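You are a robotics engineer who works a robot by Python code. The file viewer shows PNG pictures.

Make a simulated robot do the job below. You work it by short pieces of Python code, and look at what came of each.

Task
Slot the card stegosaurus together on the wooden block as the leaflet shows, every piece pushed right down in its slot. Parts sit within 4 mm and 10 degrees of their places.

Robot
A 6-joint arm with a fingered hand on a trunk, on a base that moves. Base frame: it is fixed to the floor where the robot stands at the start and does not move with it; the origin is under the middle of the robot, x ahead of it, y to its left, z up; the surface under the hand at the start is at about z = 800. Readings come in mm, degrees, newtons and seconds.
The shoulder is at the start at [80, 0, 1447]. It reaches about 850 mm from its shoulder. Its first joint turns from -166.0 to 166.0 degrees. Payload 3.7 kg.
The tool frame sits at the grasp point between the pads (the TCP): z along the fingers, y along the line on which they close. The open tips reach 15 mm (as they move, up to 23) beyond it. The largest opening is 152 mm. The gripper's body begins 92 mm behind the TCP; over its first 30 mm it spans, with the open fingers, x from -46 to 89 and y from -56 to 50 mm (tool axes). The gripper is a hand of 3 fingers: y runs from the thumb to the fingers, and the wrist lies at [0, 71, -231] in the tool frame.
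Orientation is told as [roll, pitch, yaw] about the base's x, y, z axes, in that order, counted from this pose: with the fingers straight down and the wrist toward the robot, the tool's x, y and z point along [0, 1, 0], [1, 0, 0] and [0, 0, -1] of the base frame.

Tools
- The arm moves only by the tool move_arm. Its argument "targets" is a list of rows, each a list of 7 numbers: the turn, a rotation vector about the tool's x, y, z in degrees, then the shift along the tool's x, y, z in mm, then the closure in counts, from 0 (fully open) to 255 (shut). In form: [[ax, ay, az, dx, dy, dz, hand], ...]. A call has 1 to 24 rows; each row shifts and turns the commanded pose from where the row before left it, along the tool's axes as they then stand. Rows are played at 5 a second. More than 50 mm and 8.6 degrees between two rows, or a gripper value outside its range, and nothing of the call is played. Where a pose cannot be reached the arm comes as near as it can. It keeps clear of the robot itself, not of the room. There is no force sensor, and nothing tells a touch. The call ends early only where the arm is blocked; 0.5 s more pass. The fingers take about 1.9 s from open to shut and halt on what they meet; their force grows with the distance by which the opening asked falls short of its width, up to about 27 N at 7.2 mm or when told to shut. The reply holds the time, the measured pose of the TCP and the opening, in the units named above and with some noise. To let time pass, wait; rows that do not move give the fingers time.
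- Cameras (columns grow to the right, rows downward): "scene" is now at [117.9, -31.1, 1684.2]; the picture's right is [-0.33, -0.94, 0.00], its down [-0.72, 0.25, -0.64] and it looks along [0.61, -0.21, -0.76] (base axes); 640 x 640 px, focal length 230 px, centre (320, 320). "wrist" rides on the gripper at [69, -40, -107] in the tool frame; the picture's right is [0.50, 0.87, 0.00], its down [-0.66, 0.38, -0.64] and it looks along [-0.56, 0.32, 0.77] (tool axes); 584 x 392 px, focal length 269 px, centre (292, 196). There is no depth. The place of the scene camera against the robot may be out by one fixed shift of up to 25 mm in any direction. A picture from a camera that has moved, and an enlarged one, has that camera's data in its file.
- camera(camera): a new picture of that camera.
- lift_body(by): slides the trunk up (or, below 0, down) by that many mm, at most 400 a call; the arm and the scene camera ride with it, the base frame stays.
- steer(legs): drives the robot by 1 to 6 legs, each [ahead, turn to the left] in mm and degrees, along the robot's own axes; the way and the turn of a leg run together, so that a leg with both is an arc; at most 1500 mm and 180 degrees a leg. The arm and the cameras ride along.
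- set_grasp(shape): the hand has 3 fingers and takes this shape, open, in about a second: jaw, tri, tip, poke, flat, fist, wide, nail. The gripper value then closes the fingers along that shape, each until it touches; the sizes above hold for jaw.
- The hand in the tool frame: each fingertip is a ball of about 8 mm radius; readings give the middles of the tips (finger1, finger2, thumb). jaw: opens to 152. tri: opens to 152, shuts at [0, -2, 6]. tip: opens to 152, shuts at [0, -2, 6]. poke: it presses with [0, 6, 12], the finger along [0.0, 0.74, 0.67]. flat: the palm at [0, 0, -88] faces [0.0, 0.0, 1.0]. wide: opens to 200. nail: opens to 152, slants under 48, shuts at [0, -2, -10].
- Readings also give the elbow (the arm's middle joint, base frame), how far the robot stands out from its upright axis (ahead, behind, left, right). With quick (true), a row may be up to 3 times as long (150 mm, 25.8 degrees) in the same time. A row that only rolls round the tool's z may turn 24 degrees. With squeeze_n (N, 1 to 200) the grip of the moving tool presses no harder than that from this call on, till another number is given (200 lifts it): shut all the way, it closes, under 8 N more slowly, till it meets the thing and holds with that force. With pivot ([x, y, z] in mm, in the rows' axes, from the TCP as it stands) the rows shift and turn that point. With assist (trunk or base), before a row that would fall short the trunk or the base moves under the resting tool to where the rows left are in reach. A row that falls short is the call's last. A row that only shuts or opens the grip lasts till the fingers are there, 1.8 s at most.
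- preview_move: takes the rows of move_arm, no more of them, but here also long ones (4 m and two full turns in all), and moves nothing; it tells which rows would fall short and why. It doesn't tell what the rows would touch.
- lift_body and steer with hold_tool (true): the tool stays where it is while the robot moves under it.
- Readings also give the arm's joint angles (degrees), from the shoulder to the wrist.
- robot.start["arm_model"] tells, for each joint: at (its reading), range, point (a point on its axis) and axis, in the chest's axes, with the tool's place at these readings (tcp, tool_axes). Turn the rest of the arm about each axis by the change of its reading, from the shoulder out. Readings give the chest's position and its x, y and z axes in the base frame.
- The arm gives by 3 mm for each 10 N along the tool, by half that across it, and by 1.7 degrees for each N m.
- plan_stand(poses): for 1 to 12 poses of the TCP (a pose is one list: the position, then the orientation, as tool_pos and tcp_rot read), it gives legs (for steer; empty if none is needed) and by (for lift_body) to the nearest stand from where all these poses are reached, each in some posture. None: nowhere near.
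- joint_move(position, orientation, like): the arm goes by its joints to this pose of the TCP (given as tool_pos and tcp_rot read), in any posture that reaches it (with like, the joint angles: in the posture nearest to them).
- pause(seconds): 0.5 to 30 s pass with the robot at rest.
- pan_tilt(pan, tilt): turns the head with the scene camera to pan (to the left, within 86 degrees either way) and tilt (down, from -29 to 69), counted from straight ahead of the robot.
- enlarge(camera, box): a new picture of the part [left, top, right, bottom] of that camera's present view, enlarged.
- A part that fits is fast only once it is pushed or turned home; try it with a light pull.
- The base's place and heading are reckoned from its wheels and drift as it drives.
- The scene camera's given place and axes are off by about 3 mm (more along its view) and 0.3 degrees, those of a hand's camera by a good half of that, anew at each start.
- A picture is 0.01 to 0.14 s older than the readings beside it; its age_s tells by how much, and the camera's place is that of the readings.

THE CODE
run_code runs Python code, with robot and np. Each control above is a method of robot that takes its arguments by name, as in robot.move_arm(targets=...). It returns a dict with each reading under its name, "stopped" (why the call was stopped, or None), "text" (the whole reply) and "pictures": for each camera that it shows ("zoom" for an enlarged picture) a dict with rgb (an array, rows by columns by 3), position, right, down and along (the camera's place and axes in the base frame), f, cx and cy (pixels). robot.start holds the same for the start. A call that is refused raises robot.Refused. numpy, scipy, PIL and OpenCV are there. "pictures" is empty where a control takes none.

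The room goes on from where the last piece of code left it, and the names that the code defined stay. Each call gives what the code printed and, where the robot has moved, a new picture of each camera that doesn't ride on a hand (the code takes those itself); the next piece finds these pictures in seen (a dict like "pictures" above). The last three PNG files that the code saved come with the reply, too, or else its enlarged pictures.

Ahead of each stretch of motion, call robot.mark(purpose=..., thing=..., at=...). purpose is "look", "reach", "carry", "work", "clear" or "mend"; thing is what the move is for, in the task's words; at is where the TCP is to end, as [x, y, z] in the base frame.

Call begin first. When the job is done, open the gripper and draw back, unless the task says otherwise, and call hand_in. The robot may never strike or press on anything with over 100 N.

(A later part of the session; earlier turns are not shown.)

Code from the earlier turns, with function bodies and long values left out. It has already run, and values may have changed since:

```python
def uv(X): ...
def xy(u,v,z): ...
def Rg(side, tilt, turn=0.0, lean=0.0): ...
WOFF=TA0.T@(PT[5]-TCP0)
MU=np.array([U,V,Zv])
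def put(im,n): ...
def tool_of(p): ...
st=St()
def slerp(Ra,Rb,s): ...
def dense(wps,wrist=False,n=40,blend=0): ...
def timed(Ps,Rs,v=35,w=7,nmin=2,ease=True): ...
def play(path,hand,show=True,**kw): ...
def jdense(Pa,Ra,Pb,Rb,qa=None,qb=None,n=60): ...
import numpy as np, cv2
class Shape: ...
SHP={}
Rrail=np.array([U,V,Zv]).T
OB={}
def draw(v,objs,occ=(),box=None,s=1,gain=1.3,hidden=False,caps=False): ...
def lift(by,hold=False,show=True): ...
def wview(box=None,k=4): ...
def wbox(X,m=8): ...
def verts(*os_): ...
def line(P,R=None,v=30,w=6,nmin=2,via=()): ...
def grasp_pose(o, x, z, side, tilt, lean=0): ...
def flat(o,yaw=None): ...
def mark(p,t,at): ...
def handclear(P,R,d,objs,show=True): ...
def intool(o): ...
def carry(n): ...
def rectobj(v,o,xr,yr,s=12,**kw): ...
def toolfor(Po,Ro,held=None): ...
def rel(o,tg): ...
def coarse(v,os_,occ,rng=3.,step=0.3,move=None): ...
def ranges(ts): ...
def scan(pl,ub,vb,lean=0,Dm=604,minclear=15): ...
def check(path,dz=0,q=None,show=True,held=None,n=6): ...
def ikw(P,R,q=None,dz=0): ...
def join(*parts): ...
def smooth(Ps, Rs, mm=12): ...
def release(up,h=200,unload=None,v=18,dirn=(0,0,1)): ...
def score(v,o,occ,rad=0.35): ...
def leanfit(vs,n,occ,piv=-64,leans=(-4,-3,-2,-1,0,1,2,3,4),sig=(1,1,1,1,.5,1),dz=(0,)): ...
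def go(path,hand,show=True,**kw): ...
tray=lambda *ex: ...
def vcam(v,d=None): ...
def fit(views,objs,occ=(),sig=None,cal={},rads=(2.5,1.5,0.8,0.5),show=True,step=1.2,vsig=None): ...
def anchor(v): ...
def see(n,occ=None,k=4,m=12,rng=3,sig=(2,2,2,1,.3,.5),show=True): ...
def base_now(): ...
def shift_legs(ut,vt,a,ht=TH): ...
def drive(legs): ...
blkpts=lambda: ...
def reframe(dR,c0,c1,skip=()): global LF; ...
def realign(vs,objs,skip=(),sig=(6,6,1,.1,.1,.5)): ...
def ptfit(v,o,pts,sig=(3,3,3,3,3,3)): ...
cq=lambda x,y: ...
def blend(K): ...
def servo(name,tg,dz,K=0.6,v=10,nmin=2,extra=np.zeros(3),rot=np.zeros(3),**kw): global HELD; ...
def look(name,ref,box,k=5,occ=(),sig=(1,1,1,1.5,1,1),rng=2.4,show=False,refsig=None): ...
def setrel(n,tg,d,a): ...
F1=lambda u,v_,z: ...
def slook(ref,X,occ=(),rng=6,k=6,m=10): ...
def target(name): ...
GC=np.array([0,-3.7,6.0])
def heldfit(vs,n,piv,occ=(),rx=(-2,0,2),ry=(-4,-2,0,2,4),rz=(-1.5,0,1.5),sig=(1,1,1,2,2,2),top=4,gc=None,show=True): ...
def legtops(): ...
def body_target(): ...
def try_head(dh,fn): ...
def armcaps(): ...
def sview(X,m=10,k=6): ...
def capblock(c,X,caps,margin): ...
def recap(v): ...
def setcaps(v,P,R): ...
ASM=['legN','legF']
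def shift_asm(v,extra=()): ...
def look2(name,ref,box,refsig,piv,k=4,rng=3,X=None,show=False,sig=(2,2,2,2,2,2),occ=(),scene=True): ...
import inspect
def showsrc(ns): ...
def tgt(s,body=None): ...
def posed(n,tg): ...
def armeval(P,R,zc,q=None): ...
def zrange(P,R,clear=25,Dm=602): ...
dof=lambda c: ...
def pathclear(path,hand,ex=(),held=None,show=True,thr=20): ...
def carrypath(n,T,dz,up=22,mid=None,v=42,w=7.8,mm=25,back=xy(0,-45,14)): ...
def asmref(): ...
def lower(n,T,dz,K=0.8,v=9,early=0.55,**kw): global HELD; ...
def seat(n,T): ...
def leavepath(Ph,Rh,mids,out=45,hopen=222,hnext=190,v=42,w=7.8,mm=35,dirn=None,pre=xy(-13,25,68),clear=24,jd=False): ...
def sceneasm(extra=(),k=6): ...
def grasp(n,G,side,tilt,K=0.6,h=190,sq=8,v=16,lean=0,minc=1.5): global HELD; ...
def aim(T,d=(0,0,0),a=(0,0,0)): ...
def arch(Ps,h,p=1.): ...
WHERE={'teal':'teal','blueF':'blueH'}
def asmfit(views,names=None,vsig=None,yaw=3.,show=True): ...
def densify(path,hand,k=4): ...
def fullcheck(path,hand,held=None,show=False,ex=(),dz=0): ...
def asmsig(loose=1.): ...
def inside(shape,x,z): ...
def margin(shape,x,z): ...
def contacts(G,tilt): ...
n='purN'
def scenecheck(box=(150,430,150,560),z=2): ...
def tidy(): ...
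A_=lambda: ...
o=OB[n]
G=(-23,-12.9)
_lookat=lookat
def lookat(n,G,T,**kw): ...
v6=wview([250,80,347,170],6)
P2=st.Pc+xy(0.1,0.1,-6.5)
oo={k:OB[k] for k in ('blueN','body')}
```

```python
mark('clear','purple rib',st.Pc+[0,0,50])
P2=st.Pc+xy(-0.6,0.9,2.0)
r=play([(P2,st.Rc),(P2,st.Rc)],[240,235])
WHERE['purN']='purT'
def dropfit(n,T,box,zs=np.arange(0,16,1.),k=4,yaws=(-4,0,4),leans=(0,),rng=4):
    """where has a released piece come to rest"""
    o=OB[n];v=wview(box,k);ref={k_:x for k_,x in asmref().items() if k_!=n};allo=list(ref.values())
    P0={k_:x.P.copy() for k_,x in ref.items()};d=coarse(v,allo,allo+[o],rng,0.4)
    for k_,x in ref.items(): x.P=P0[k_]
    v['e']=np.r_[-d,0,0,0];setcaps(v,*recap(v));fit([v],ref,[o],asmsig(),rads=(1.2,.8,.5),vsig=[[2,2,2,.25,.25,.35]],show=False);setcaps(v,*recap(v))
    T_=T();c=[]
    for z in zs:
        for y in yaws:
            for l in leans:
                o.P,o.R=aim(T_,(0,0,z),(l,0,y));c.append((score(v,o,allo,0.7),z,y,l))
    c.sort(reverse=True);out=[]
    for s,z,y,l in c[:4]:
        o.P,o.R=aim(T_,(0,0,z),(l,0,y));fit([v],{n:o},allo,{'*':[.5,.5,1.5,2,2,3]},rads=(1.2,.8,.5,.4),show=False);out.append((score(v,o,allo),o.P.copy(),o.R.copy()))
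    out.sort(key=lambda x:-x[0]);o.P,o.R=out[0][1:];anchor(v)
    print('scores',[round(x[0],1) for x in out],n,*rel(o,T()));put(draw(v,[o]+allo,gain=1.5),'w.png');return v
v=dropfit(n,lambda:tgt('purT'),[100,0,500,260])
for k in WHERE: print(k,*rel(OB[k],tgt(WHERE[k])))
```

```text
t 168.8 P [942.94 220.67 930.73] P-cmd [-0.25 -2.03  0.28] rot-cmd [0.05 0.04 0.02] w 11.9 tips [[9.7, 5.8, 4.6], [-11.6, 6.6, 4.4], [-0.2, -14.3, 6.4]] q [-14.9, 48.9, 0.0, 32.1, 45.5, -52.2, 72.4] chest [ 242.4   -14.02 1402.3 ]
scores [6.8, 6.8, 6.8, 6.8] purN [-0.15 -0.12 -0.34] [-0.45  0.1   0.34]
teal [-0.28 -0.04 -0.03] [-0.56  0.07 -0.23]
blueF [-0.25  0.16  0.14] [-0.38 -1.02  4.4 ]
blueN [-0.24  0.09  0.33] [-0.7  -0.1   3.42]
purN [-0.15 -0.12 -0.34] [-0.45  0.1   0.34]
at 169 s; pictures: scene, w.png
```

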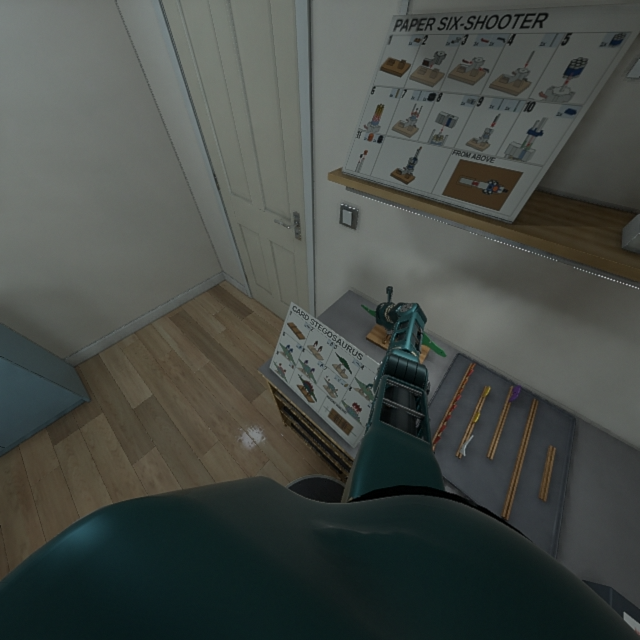

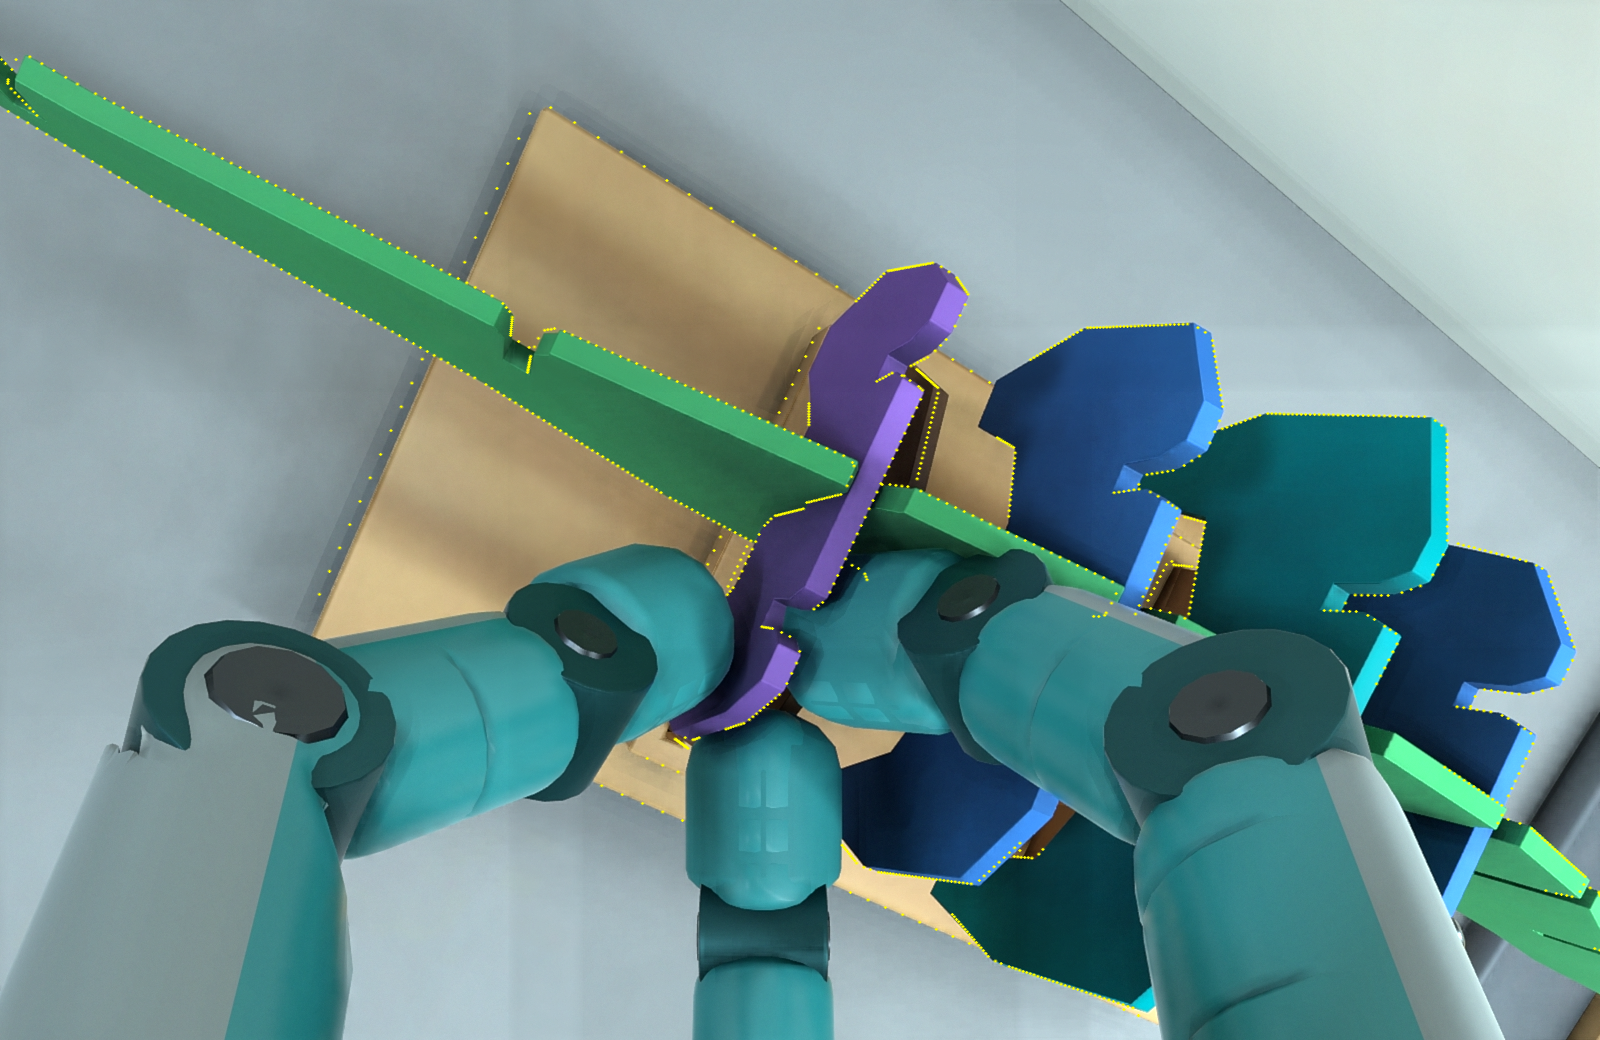

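```python
ASM.append('purN')
b=OB['body'];b.P,b.R=aim(target('body'),(-0.75,-0.95,0.1));
for k,y in (('teal',-0.3),('blueF',3.7),('blueN',3.3),('purN',0.3)): OB[k].P,OB[k].R=aim(tgt(WHERE[k]),a=(0,0,y))
n='purF';G=(-23,-1);SIDE,TILT=1,36
Pg,Rg_=grasp_pose(flat(OB[n]),*G,SIDE,TILT);Ph=Pg+xy(-10,0,42)
T=tgt('purH');R2=T[1]@Rrail.T@Rg(SIDE,TILT);P2=T[0]+T[1]@[G[0],0,G[1]]-R2@GC
print(zrange(Pg,Rg_),zrange(Ph,Rg_),zrange(P2,R2),zrange(P2+[0,0,8],R2))
oo={k:OB[k] for k in ASM}
for dz in (0,5,8,11): print(dz,handclear(P2+[0,0,dz],R2,8,oo),handclear(P2+[0,0,dz],R2,dof(232),oo))
ZP=1172;DZ=st.chest[2]-ZP;Pe=Ph+[0,0,DZ]
P1=st.Pc+xy(-18,3,52)
Ps,Rs=smooth(*join(dense([(st.Pc,st.Rc),(P1,st.Rc)]),jdense(P1,st.Rc,Pe,Rg_)),mm=25)
path=timed(Ps,Rs,v=45,w=8.2);hs=[235]*3+[190]*(len(path)-3)
fullcheck(path,hs,show=True);print([uv(p[0]).round().tolist() for p in path[:6]])
check([(Pe-[0,0,DZ],Rg_)],dz=-DZ)
```

```text
(1110, 1190, 123, [-37.0, -53.0, -82.0]) (1100, 1265, 135, [-39.0, -50.0, -79.0]) (1395, 1410, 39, [-53.0, -69.0, -42.0]) (1390, 1420, 48, [-54.0, -68.0, -42.0])
0 {'blueF': (1.1, 42), 'body': (6.6, 41), 'legN': (12.8, 0)} {'blueF': (0.1, 41), 'body': (2.5, 39), 'legN': (11.0, 0)}
5 {'blueF': (2.8, 41), 'body': (6.9, 39), 'legN': (17.6, 0)} {'blueF': (1.7, 39), 'body': (2.8, 37), 'legN': (16.0, 0)}
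8 {'blueF': (3.9, 39), 'body': (7.2, 37)} {'body': (2.9, 35), 'blueF': (2.9, 38), 'legN': (18.9, 0)}
11 {'blueF': (4.9, 39), 'body': (7.4, 35)} {'body': (3.1, 33), 'blueF': (4.0, 5)}
   u v z  D viol leaf wall elbowz | joints
   [938, 223, 944, 589, 0, 47, 137, 1104, -16, 46, 42, 42, -56, 79]
   [986, 161, 1015, 564, 0, 60, 90, 1095, -12, 44, 57, 29, -66, 67]
   [1043, 85, 1068, 567, 0, 75, 31, 1108, -7, 46, 56, 18, -66, 38]
   [1074, 23, 1111, 570, 0, 98, -1, 1121, -1, 49, 54, 7, -66, 9]
   [1083, -36, 1132, 572, 0, 123, -10, 1135, 4, 52, 53, -4, -66, -20]
   [1070, -107, 1130, 575, 0, 150, 4, 1150, 10, 55, 51, -15, -66, -49]
   [1032, -199, 1119, 577, 0, 181, 44, 1165, 16, 57, 50, -26, -66, -78]
   [1002, -252, 1117, 578, 0, 197, 36, 1173, 18, 59, 49, -31, -66, -92]
  rows 28 maxD 589.1 viol 0.0 leaf 47 wall -10 elbowz 1089 jump 13
  hand {'purN': (0.1, 0, 0), 'body': (2.8, 0, 8), 'blueN': (3.8, 0, 9), 'legF': (19.8, 0, 30)} | piece 
[[938.0, 223.0, 944.0], [930.0, 223.0, 974.0], [947.0, 203.0, 992.0], [968.0, 182.0, 1003.0], [986.0, 161.0, 1015.0], [1003.0, 141.0, 1028.0]]
   u v z  D viol leaf wall elbowz | joints
   [1002, -252, 887, 578, 11, 120, 76, 942, 18, 59, 49, 149, 66, 88]
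   [1002, -252, 887, 578, 11, 120, 76, 942, 18, 59, 49, 149, 66, 88]
  rows 1 maxD 578.4 viol 11.4 leaf 120 wall 76 elbowz 942 jump 0
at 169 s; pictures: none, as the robot has not moved
```

```python
def shelfclear(path):
    ext=np.array([[69,-40,-107],[0,0,-130],WOFF]);er=np.array([24,55,55])
    return min((np.hypot(np.maximum(885-X[:,0],0),np.maximum(1360-X[:,2],0))-er).min() for X in [(P+ext@R.T)@MU.T for P,R in path])
Ph=Pg+xy(-80,0,55);Pe=Ph+[0,0,DZ]
P1=st.Pc+xy(-18,3,56)
Pj,Rj=jdense(P1,st.Rc,Pe,Rg_)
Ps,Rs=smooth(*join(dense([(st.Pc,st.Rc),(P1,st.Rc)]),(arch(Pj,xy(-38,0,0),.9),Rj)),mm=25)
path=timed(Ps,Rs,v=45,w=8.2);hs=[235]*2+[190]*(len(path)-2)
fullcheck(path,hs,show=True);print([uv(p[0]).round().tolist() for p in path[:6]],shelfclear(path))
print(np.round(armeval(Ph,Rg_,ZP)[:4]),handclear(Ph,Rg_,27,OB))
```

```text
u v z  D viol leaf wall elbowz | joints
   [939, 223, 944, 589, 0, 47, 137, 1104, -16, 46, 42, 42, -56, 79]
   [963, 164, 1022, 541, 0, 54, 113, 1075, -13, 39, 68, 29, -70, 70]
   [998, 91, 1079, 520, 0, 62, 76, 1068, -7, 37, 76, 19, -75, 41]
   [1012, 30, 1127, 506, 0, 82, 60, 1069, -1, 37, 81, 10, -79, 9]
   [1013, -29, 1150, 500, 0, 108, 60, 1076, 6, 38, 83, 0, -81, -23]
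   [999, -102, 1147, 501, 0, 132, 75, 1088, 12, 41, 83, -10, -82, -56]
   [963, -197, 1134, 507, 0, 160, 74, 1105, 18, 44, 81, -21, -81, -88]
   [932, -252, 1130, 511, 0, 176, 70, 1114, 21, 46, 80, -27, -81, -103]
  rows 28 maxD 589.2 viol 0.0 leaf 47 wall 58 elbowz 1067 jump 13
  hand {'purN': (0.1, 0, 0), 'body': (2.8, 0, 8), 'blueN': (3.8, 0, 9), 'legF': (19.9, 0, 30)} | piece 
[[939.0, 223.0, 944.0], [930.0, 224.0, 974.0], [938.0, 205.0, 997.0], [951.0, 184.0, 1009.0], [963.0, 164.0, 1022.0], [974.0, 145.0, 1036.0]] 43.61375218564412
[511.  34. 120. 883.] {}
at 169 s; pictures: none, as the robot has not moved
```

```python
mark('reach','purple rib',Pg);r=go(path,hs)
vs=scenecheck();tidy()
r=lift(ZP-st.chest[2])
v=see(n,rng=6)
put(draw(v,[OB[n]],tray(),gain=1.5),'w.png')
```

```text
t 175.5 P [ 934.93 -256.43 1130.31] P-cmd [ 2.82 -4.1   0.06] rot-cmd [ 0.34 -0.05 -0.27] w 38.1 tips [[24.3, 14.1, 6.6], [-23.3, 13.8, 7.2], [0.0, -27.4, 5.7]] q [21.2, 47.2, 0.0, 77.8, -26.9, -80.4, -103.0] chest [ 242.54  -14.19 1402.3 ]
scene shift at objects [-1.74  2.91  1.69]
body [-0.06 -0.67  0.09] [-0.29 -0.03 -0.12]
teal [ 0.35  0.3  -0.69] [ 0.28  0.85 -0.17]
blueF [ 0.42  0.16 -0.44] [0.24 0.14 3.33]
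blueN [ 0.32 -0.08 -0.27] [0.29 0.2  4.05]
purN [ 0.15  0.35 -0.28] [ 0.25  0.43 -2.13]
t 178.7 P [ 936.23 -254.25  901.09] P-cmd [ 4.12 -1.91  1.14] rot-cmd [ 0.37 -0.08 -0.25] w 38.1 tips [[24.3, 14.1, 6.6], [-23.3, 13.8, 7.2], [0.0, -27.4, 5.7]] q [21.2, 47.2, 0.0, 78.0, -26.9, -80.4, -102.9] chest [ 242.09  -14.49 1171.9 ]
purF [1041.26 -254.59  839.45] rot [ 0.16 -0.03  0.09] sd [1.45 0.26 0.72 0.16 0.28 0.14] [(0, 75, 93)]
at 179 s; pictures: scene, s.png, w.png
```

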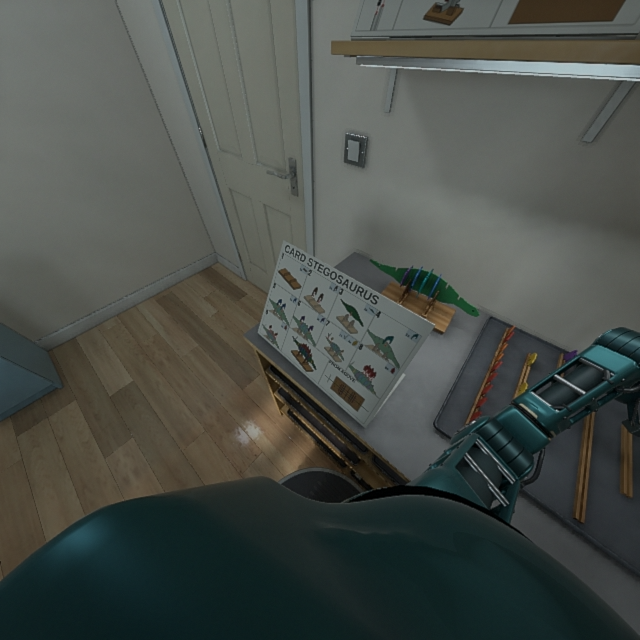

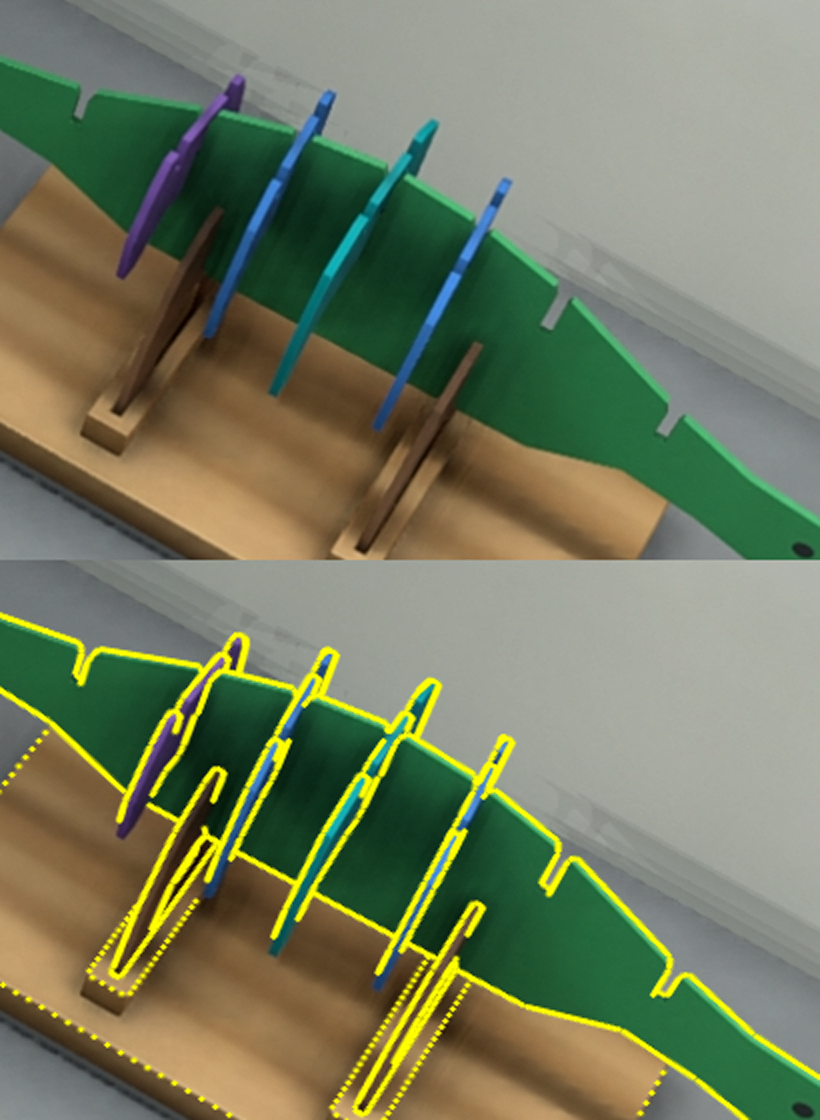

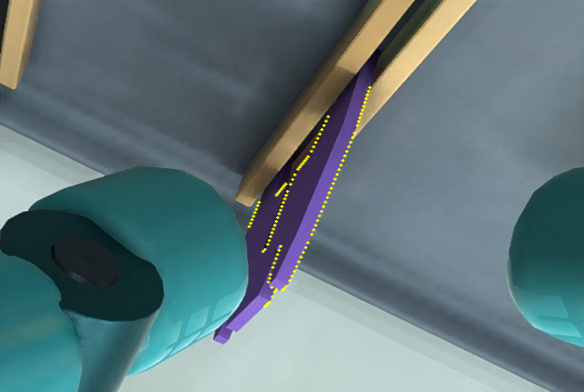

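```python
OB[n].P=OB[n].P+xy(-1,-0.2,0.4)
v=grasp(n,G,SIDE,TILT,K=0.8,v=30)
o=OB[n];T=tgt('purH');Pt,Rt=toolfor(*T)
print(zrange(Pt,Rt),zrange(Pt+[0,0,8],Rt),zrange(Pt+[0,0,50],Rt),shelfclear([(st.Pc+[0,0,225],st.Rc)]))
```

```text
rows 6 maxD 594.7 viol 0.0 leaf 117 wall 68 elbowz 885 jump 11
  hand {'purF': (7.8, 4, 30), 'floor': (14.3, 5, 0)} | piece 
landed [-0.39 -0.29 -1.31]
t 182.1 P [1013.42 -251.73  842.51] P-cmd [ 2.99 -2.13 -0.28] rot-cmd [ 0.37 -0.14 -0.13] w 1.4 tips [[6.9, 3.6, 6.0], [-7.4, 4.3, 6.6], [0.7, -10.9, 7.3]] q [18.2, 61.9, 0.0, 33.0, -35.4, -55.8, -83.6] chest [ 242.41  -14.53 1171.8 ]
scores [6.5, 6.5, 6.5] grip in tool [-1.29 -3.19  5.15] turned [-0.25 -0.05 -0.11]
[1040.5  -254.91  840.12] [-0.1  -0.07 -0.02]
(1400, 1415, 40, [-54.0, -68.0, -40.0]) (1395, 1420, 45, [-53.0, -68.0, -42.0]) (1365, 1465, 89, [-54.0, -68.0, -40.0]) 51.11718616601094
at 182 s; pictures: scene, w.png
```

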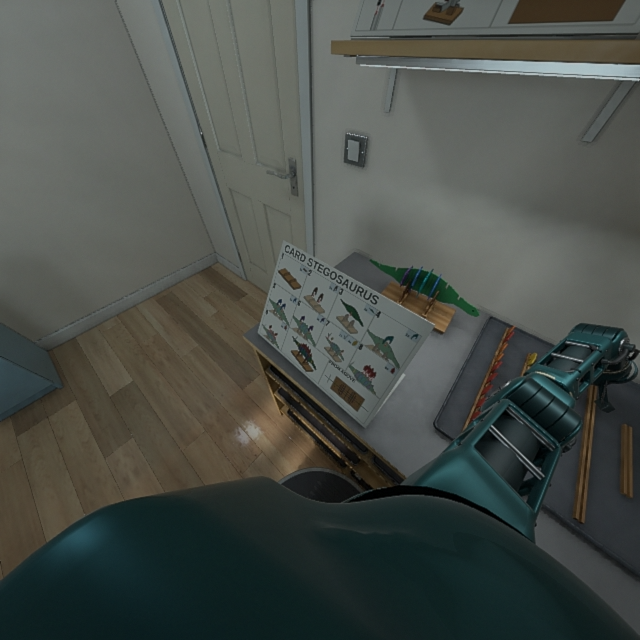

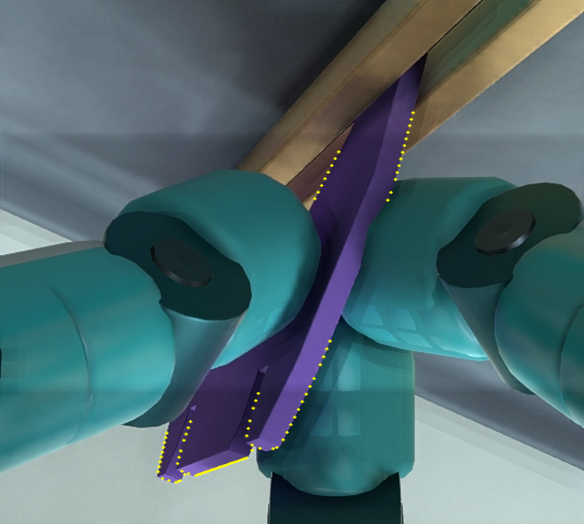

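```python
mark('carry','purple rib',Pt)
r=lift(1412-st.chest[2]);carry(n)
Pb=Pt+xy(0,-40,75)
Ps,Rs=smooth(*dense([(st.Pc,st.Rc),(xy(965,-70,1040),slerp(st.Rc,Rt,.6)),(Pb,Rt),(Pt+[0,0,50],Rt)],wrist=True),mm=40)
path=timed(Ps,Rs,v=42,w=7.8);rep,b_,bh=fullcheck(path,255,n,show=True);print(shelfclear(path))
```

```text
t 185.6 P [1014.16 -251.68 1081.38] P-cmd [ 3.73 -2.08 -1.61] rot-cmd [ 0.36 -0.17 -0.17] w 3.3 tips [[7.1, 4.2, 4.7], [-6.8, 3.8, 5.3], [0.1, -11.5, 6.2]] q [18.2, 61.8, 0.0, 33.3, -35.4, -55.9, -83.7] chest [ 241.85  -13.83 1412.6 ]
   u v z  D viol leaf wall elbowz | joints
   [1007, -238, 1080, 590, 0, 194, 42, 1176, 17, 58, 41, -35, -60, -85]
   [992, -177, 1066, 565, 0, 147, 58, 1132, 11, 49, 57, -36, -68, -85]
   [974, -105, 1048, 545, 0, 108, 76, 1101, 4, 42, 66, -39, -74, -82]
   [961, -32, 1029, 539, 0, 74, 89, 1086, -4, 39, 69, -43, -78, -76]
   [952, 40, 1009, 549, 0, 58, 98, 1084, -12, 39, 65, -46, -80, -67]
   [948, 99, 982, 571, 0, 54, 101, 1096, -18, 42, 53, -49, -79, -57]
   [948, 110, 975, 577, 0, 54, 101, 1100, -20, 43, 50, -50, -78, -54]
  rows 12 maxD 589.8 viol 0.0 leaf 54 wall 42 elbowz 1084 jump 8
  hand {} | piece {'body': (8.3, 47)}
39.22956774544656
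at 186 s; pictures: scene
```

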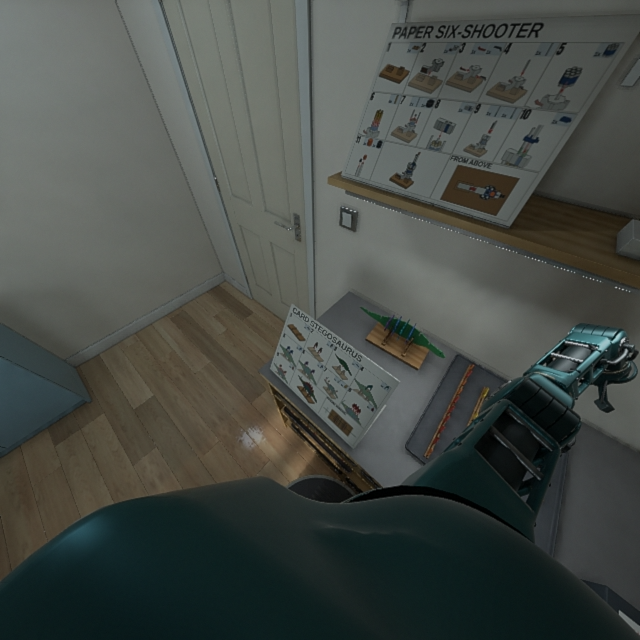

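```python
G=(-23.6,-2.3)
v=wview(wbox(verts(o),12),5);heldfit([v],n,G,occ=(),rx=(-3,-1.5,0,1.5,3),ry=(-2,0,2),rz=(-1.5,0,1.5),top=3,gc=GC);HELD=intool(o)
put(draw(v,[o],gain=1.5),'w0.png')
Pt,Rt=toolfor(*T);Pb=Pt+xy(0,-40,75)
Ps,Rs=smooth(*dense([(st.Pc,st.Rc),(xy(965,-70,1040),slerp(st.Rc,Rt,.6)),(Pb,Rt),(Pt+[0,0,49],Rt)],wrist=True),mm=40)
path=timed(Ps,Rs,v=42,w=7.8);rep,b_,bh=fullcheck(path,255,n);assert rep[:,5].min()>25
r=go(path,255)
v,vs=lookat(n,G,lambda:tgt('purH'),box=[100,0,500,235],scene=True)
```

```text
scores [6.78, 6.76, 5.66] grip in tool [-0.48 -3.08  5.52] turned [ 2.76 -0.18  1.57]
  rows 12 maxD 589.8 viol 0.0 leaf 56 wall 42 elbowz 1086 jump 8
  hand {'blueF': (19.3, 47, 0)} | piece {'body': (7.4, 47)}
t 188.5 P [948.88 111.42 976.72] P-cmd [0.62 1.57 2.95] rot-cmd [ 0.36 -0.08  0.28] w 2.7 tips [[7.1, 4.2, 4.7], [-6.8, 3.8, 5.3], [0.1, -11.5, 6.2]] q [-20.6, 44.6, 0.0, 46.0, -52.5, -79.0, -51.7] chest [ 242.02  -13.69 1412.1 ]
scene shift at objects [-1.13  3.28  0.83]
view err [-0.94  0.94 -0.07] [-0.02 -0.09 -0.08] P-cmd [-0.19  2.32  3.04] | grip [-0.61 -3.22  5.57] pts 71
  REL [ 0.71  2.24 52.09] [1.02 0.1  0.52] body [ 0.14 -0.4   0.07] [-0.44  0.03  0.02]
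at 188 s; pictures: scene, w0.png, w.png, s.png
```

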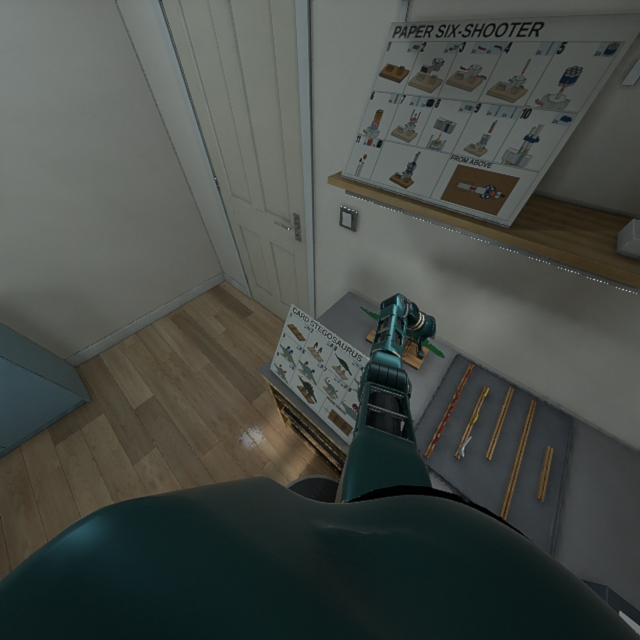

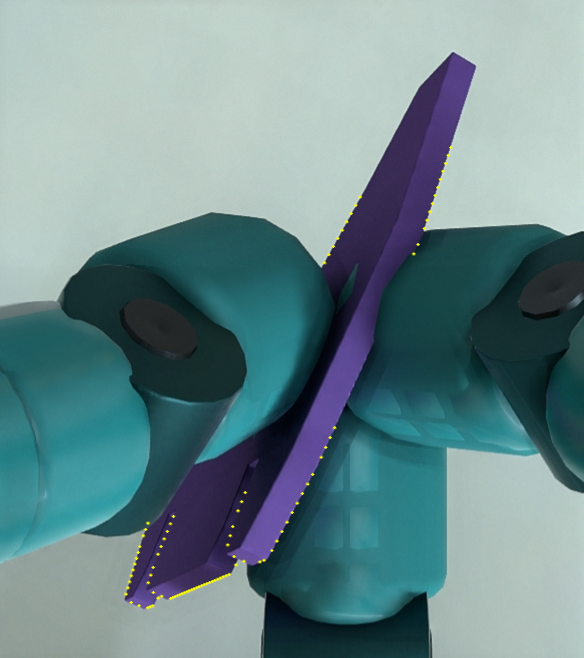

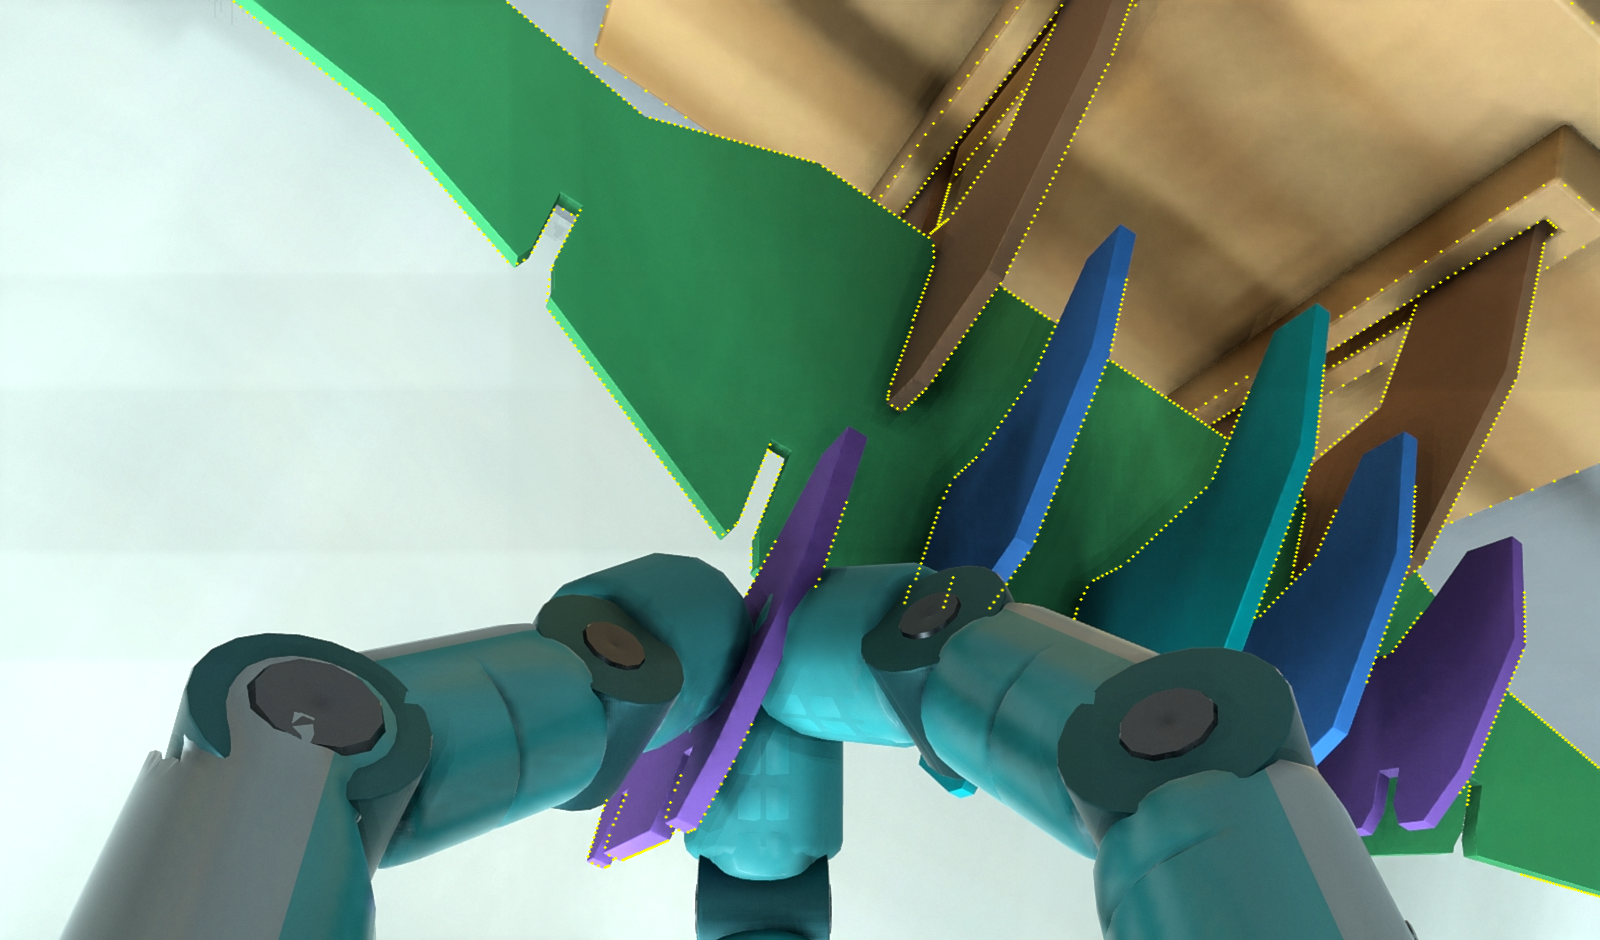

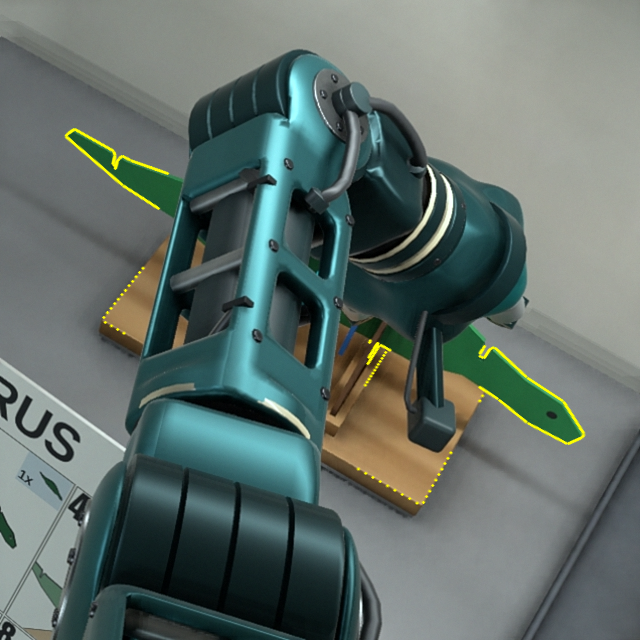

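```python
print({k:(x if np.size(x)<8 else np.shape(x)) for k,x in vars(SHP['purple']).items()})
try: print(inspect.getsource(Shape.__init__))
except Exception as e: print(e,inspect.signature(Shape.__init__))
ims=[rectobj(v,OB[k],(-50,0),(-60,20),9,gain=2.5,grid=5) for k in ('purN','blueF','teal')]
for im,k in zip(ims,('purN','blueF','teal')):
    p=(OB[k].shape.p-[-50,20])*[9,-9];cv2.polylines(im,[np.round(p*16).astype(np.int32)],True,(255,0,0),1,cv2.LINE_AA,4)
put(np.hstack(ims),'r.png')
```

```text
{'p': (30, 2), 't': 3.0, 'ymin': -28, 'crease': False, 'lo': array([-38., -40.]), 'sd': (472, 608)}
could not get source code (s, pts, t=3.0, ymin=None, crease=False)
at 188 s; pictures: r.png
```

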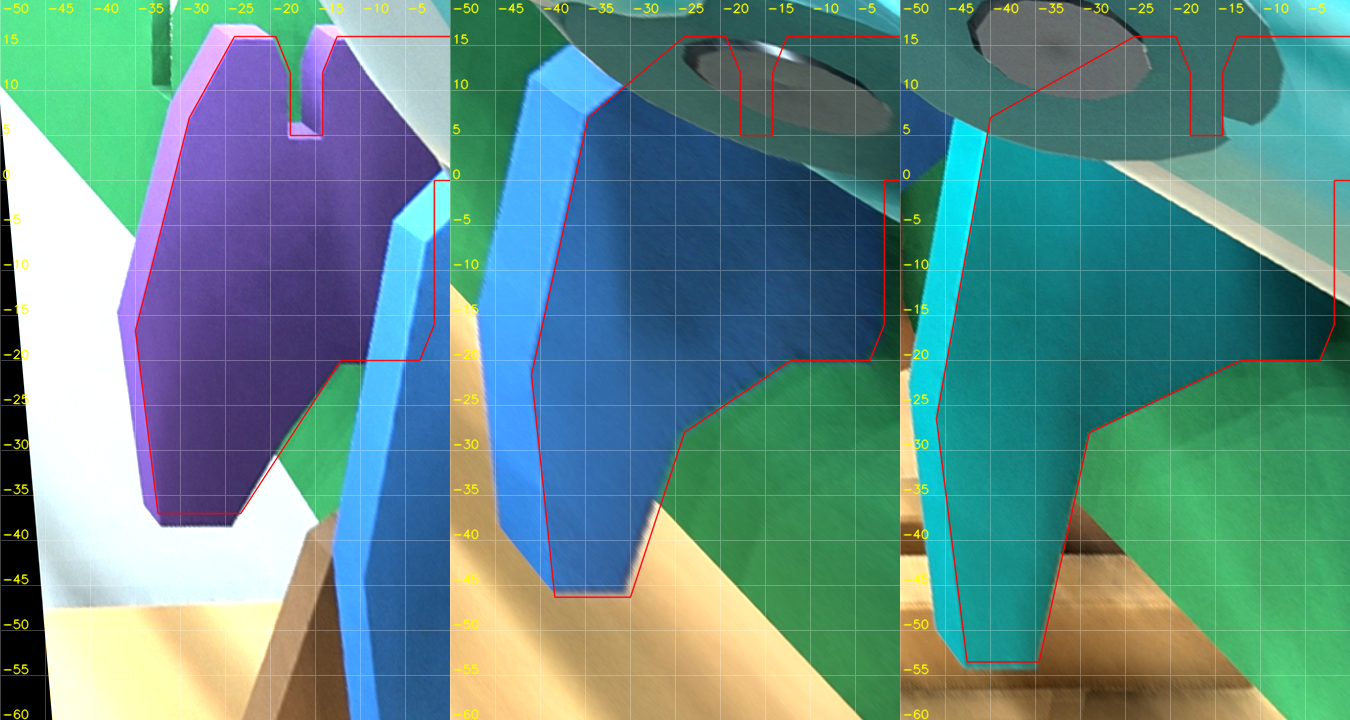

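```python
def ribshape(k,w,h):
    p=SHP[k].p;top=[tuple(q) for q in p if q[0]>0 and q[1]>0];wide=tuple(p[np.argmax(p[:,0])])
    half=[(1.8,0),(1.8,-16),(3.4,-20),(12.2,-20),(w-17,-28),(w-11,-h),(w-3,-h),wide]+top
    return Shape(half+[(-x,y) for x,y in half[::-1]],crease=SHP[k].crease)
for k,w_,h_,names in (('teal',46,54,['teal']),('blue',41,46,['blueN','blueF']),('purple',35,38,['purN','purF'])):
    SHP[k]=ribshape(k,w_,h_)
    for m in names: OB[m].shape=SHP[k]
print(SHP['purple'].p.round(1).tolist())
v,vs=lookat(n,G,lambda:tgt('purH'),box=[100,0,500,235],k=5,show=True)
for k in WHERE: print(k,*rel(OB[k],tgt(WHERE[k])))
```

```text
[[1.8, 0.0], [1.8, -16.0], [3.4, -20.0], [12.2, -20.0], [18.0, -28.0], [24.0, -38.0], [32.0, -38.0], [35.0, -16.7], [29.0, 7.0], [24.0, 16.0], [19.4, 16.0], [17.8, 12.0], [17.8, 5.0], [14.2, 5.0], [14.2, 12.0], [12.6, 16.0], [-12.6, 16.0], [-14.2, 12.0], [-14.2, 5.0], [-17.8, 5.0], [-17.8, 12.0], [-19.4, 16.0], [-24.0, 16.0], [-29.0, 7.0], [-35.0, -16.7], [-32.0, -38.0], [-24.0, -38.0], [-18.0, -28.0], [-12.2, -20.0], [-3.4, -20.0], [-1.8, -16.0], [-1.8, 0.0]]
scores [6.52, 6.52] grip in tool [ 0.25 -3.6   4.59] turned [-0.05  0.11  0.12]
blk [971.95 167.89 832.57] rot [ 0.02 -0.01  3.08] sd [0.01 0.01 0.01 0.01 0.01 0.01] [(0, 126, 141)]
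legN [974.91 123.01 888.92] rot [ 0.12 -0.02  3.13] sd [0.16 0.07 0.05 0.07 0.05 0.05] [(0, 101, 122)]
legF [970.11 212.65 888.94] rot [-0.   -0.01  3.09] sd [0.16 0.15 0.05 0.16 0.05 0.05] [(0, 56, 86)]
body [972.37 168.03 888.94] rot [-0.36  0.03  3.11] sd [0.06 0.11 0.05 0.12 0.04 0.06] [(0, 294, 306)]
teal [972.33 168.7  936.92] rot [0.02 0.01 3.06] sd [0.22 0.15 0.1  0.28 0.42 0.18] [(0, 95, 96)]
blueF [973.91 138.45 933.12] rot [ 0.17 -0.48  6.37] sd [0.24 0.11 0.1  0.16 0.49 0.15] [(0, 95, 108)]
blueN [970.76 198.06 933.16] rot [-0.01  0.04  7.19] sd [0.2  0.2  0.1  0.35 0.5  0.31] [(0, 67, 67)]
purN [969.05 228.48 923.18] rot [ 0.26 -0.07  1.17] sd [0.17 0.23 0.1  0.4  0.42 0.43] [(0, 62, 62)]
purF [973.68 109.88 975.69] rot [ 0.99 -0.13  3.85] sd [0.46 0.14 0.16 0.11 0.28 0.12] [(0, 95, 109)]
view 0 [-0.85  0.93  0.06] [-0.04 -0.06 -0.07]
view err [-0.85  0.93  0.06] [-0.04 -0.06 -0.07] P-cmd [-0.14  2.33  3.1 ] | grip [ 0.65 -3.79  4.08] pts 95
  REL [-1.31  1.81 52.53] [1.03 0.2  0.74] body [ 0.14 -0.43  0.06] [-0.35  0.06  0.02]
teal [ 0.29  0.64 -0.02] [ 0.06  0.37 -0.04]
blueF [ 0.2   0.35 -0.04] [ 0.21 -0.13  3.26]
blueN [0.3  0.05 0.04] [0.04 0.39 4.08]
purN [0.17 0.52 0.08] [ 0.29  0.28 -1.94]
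at 188 s; pictures: none, as the robot has not moved
```

```python
lower(n,aim(tgt('purH'),(0,0,0),(0.3,0,0)),24,K=0.7,early=0.4)
v,vs=lookat(n,G,lambda:tgt('purH'),box=[100,0,500,235])
```

```text
rows 6 maxD 599.2 viol 0.0 leaf 50 wall 128 elbowz 1109 jump 3
t 189.9 P [952.81 109.54 947.69] P-cmd [ 3.06 -1.13 -0.52] rot-cmd [ 0.01 -0.48 -0.23] w 2.7 tips [[7.1, 4.2, 4.7], [-6.8, 3.8, 5.3], [0.1, -11.5, 6.2]] q [-20.8, 48.7, 0.0, 30.6, -55.9, -73.2, -41.1] chest [ 242.02  -13.69 1412.1 ]
view err [-2.17  1.2  -0.65] [-0.06  0.01 -0.06] P-cmd [ 0.93 -0.09 -1.23] | grip [ 0.72 -3.83  3.98] pts 97
  REL [ 0.29 -0.57 23.02] [ 0.22 -0.66 -0.29] body [ 0.32 -0.61  0.06] [-0.06  0.02  0.06]
at 190 s; pictures: scene, w.png
```

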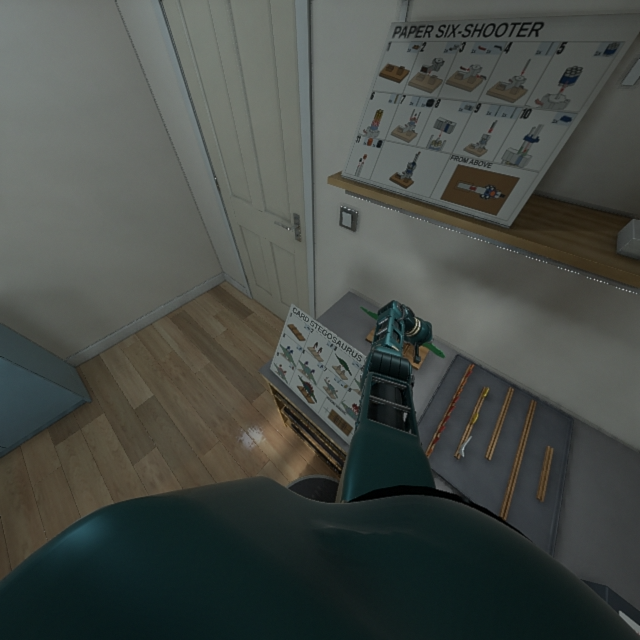

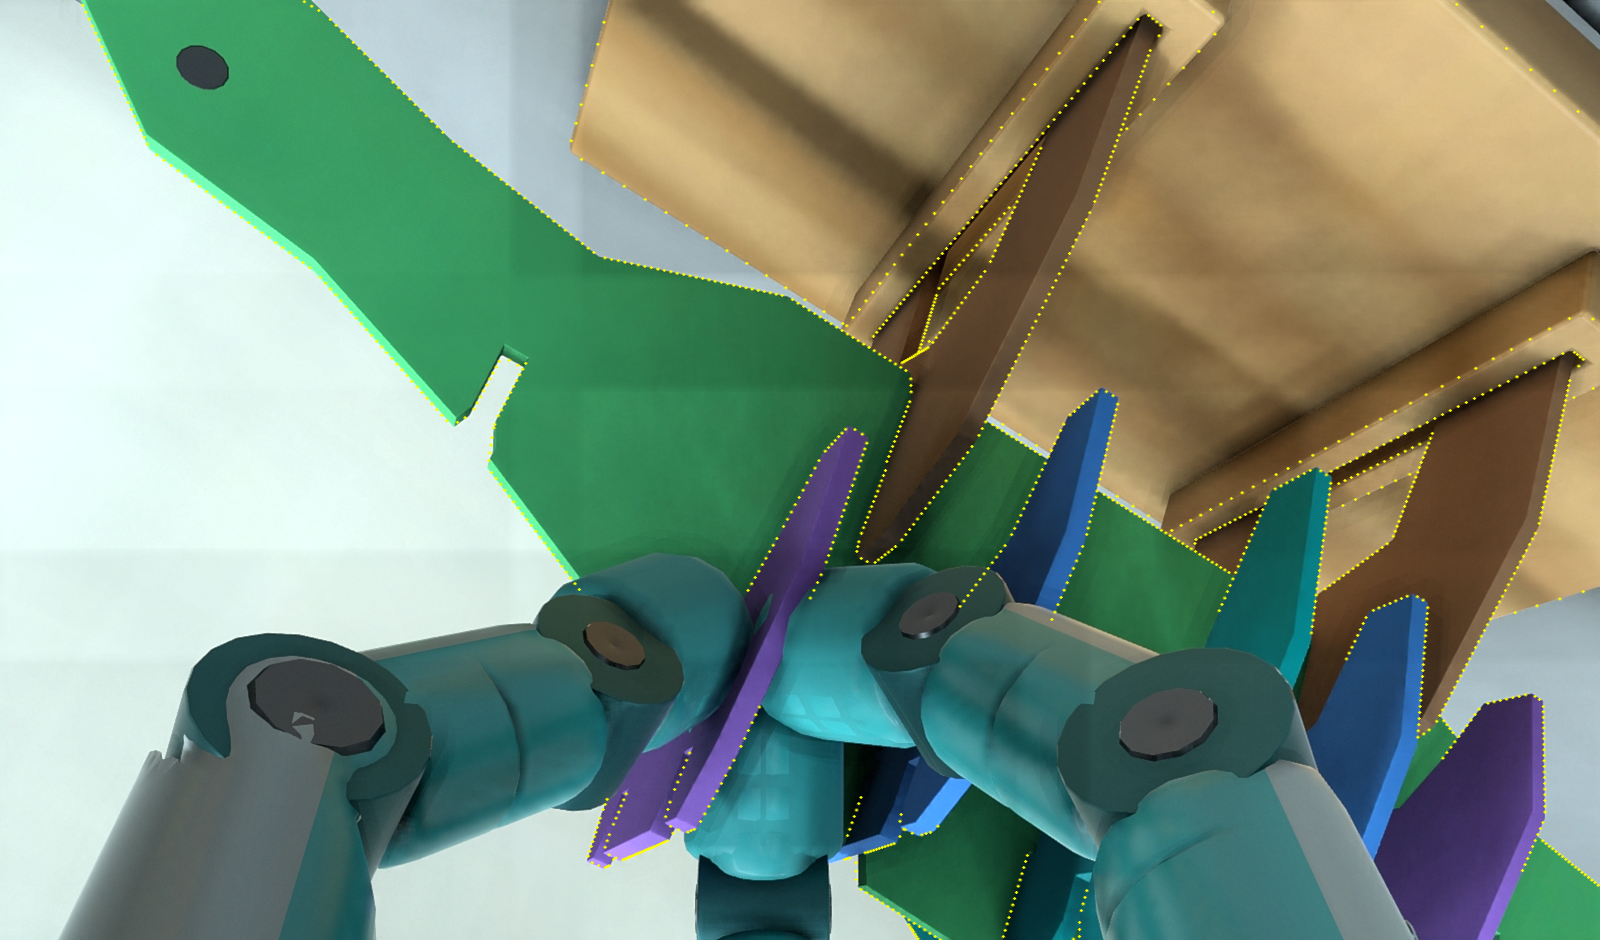

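```python
mark('work','purple rib: push down in its slot',toolfor(*tgt('purH'))[0])
lower(n,aim(tgt('purH'),(0,0,0),(0.3,-0.5,0)),13.5,K=0.7,v=3.5,early=0.1)
v,vs=lookat(n,G,lambda:tgt('purH'),box=[100,0,500,235])
oo={k:OB[k] for k in ASM};dz=rel(o,tgt('purH'))[0][2]
for z in (0,3,6): print(z,handclear(st.P-[0,0,dz-z],st.R,8,oo),handclear(st.P-[0,0,dz-z],st.R,dof(232),oo))
```

```text
rows 5 maxD 604.3 viol 0.0 leaf 49 wall 128 elbowz 1126 jump 2
t 191.4 P [952.06 107.92 937.86] P-cmd [ 1.83 -3.    0.31] rot-cmd [-0.08  0.02 -0.19] w 2.4 tips [[5.6, 4.1, 4.7], [-6.8, 3.8, 5.3], [0.1, -11.5, 6.2]] q [-20.7, 50.9, 0.0, 23.3, -57.2, -70.4, -36.9] chest [ 242.22  -13.65 1412.1 ]
view err [-1.75  3.   -1.45] [-0.03 -0.11 -0.07] P-cmd [ 0.21 -0.16 -0.93] | grip [ 0.73 -3.83  4.16] pts 98
  REL [-0.03 -0.2  12.73] [-0.04 -1.43 -0.23] body [ 0.15 -0.71  0.1 ] [0.07 0.02 0.  ]
0 {'blueF': (-0.4, 43), 'body': (5.0, 42), 'legN': (8.8, 0)} {'blueF': (-1.7, 42), 'body': (1.1, 39), 'legN': (6.8, 0)}
3 {'blueF': (0.8, 42), 'body': (5.2, 41), 'legN': (11.7, 0)} {'blueF': (-0.5, 41), 'body': (1.1, 39), 'legN': (9.7, 0)}
6 {'blueF': (1.9, 42), 'body': (5.4, 41), 'legN': (14.6, 0)} {'blueF': (0.6, 41), 'body': (1.2, 38), 'legN': (12.7, 0)}
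at 191 s; pictures: scene, w.png
```

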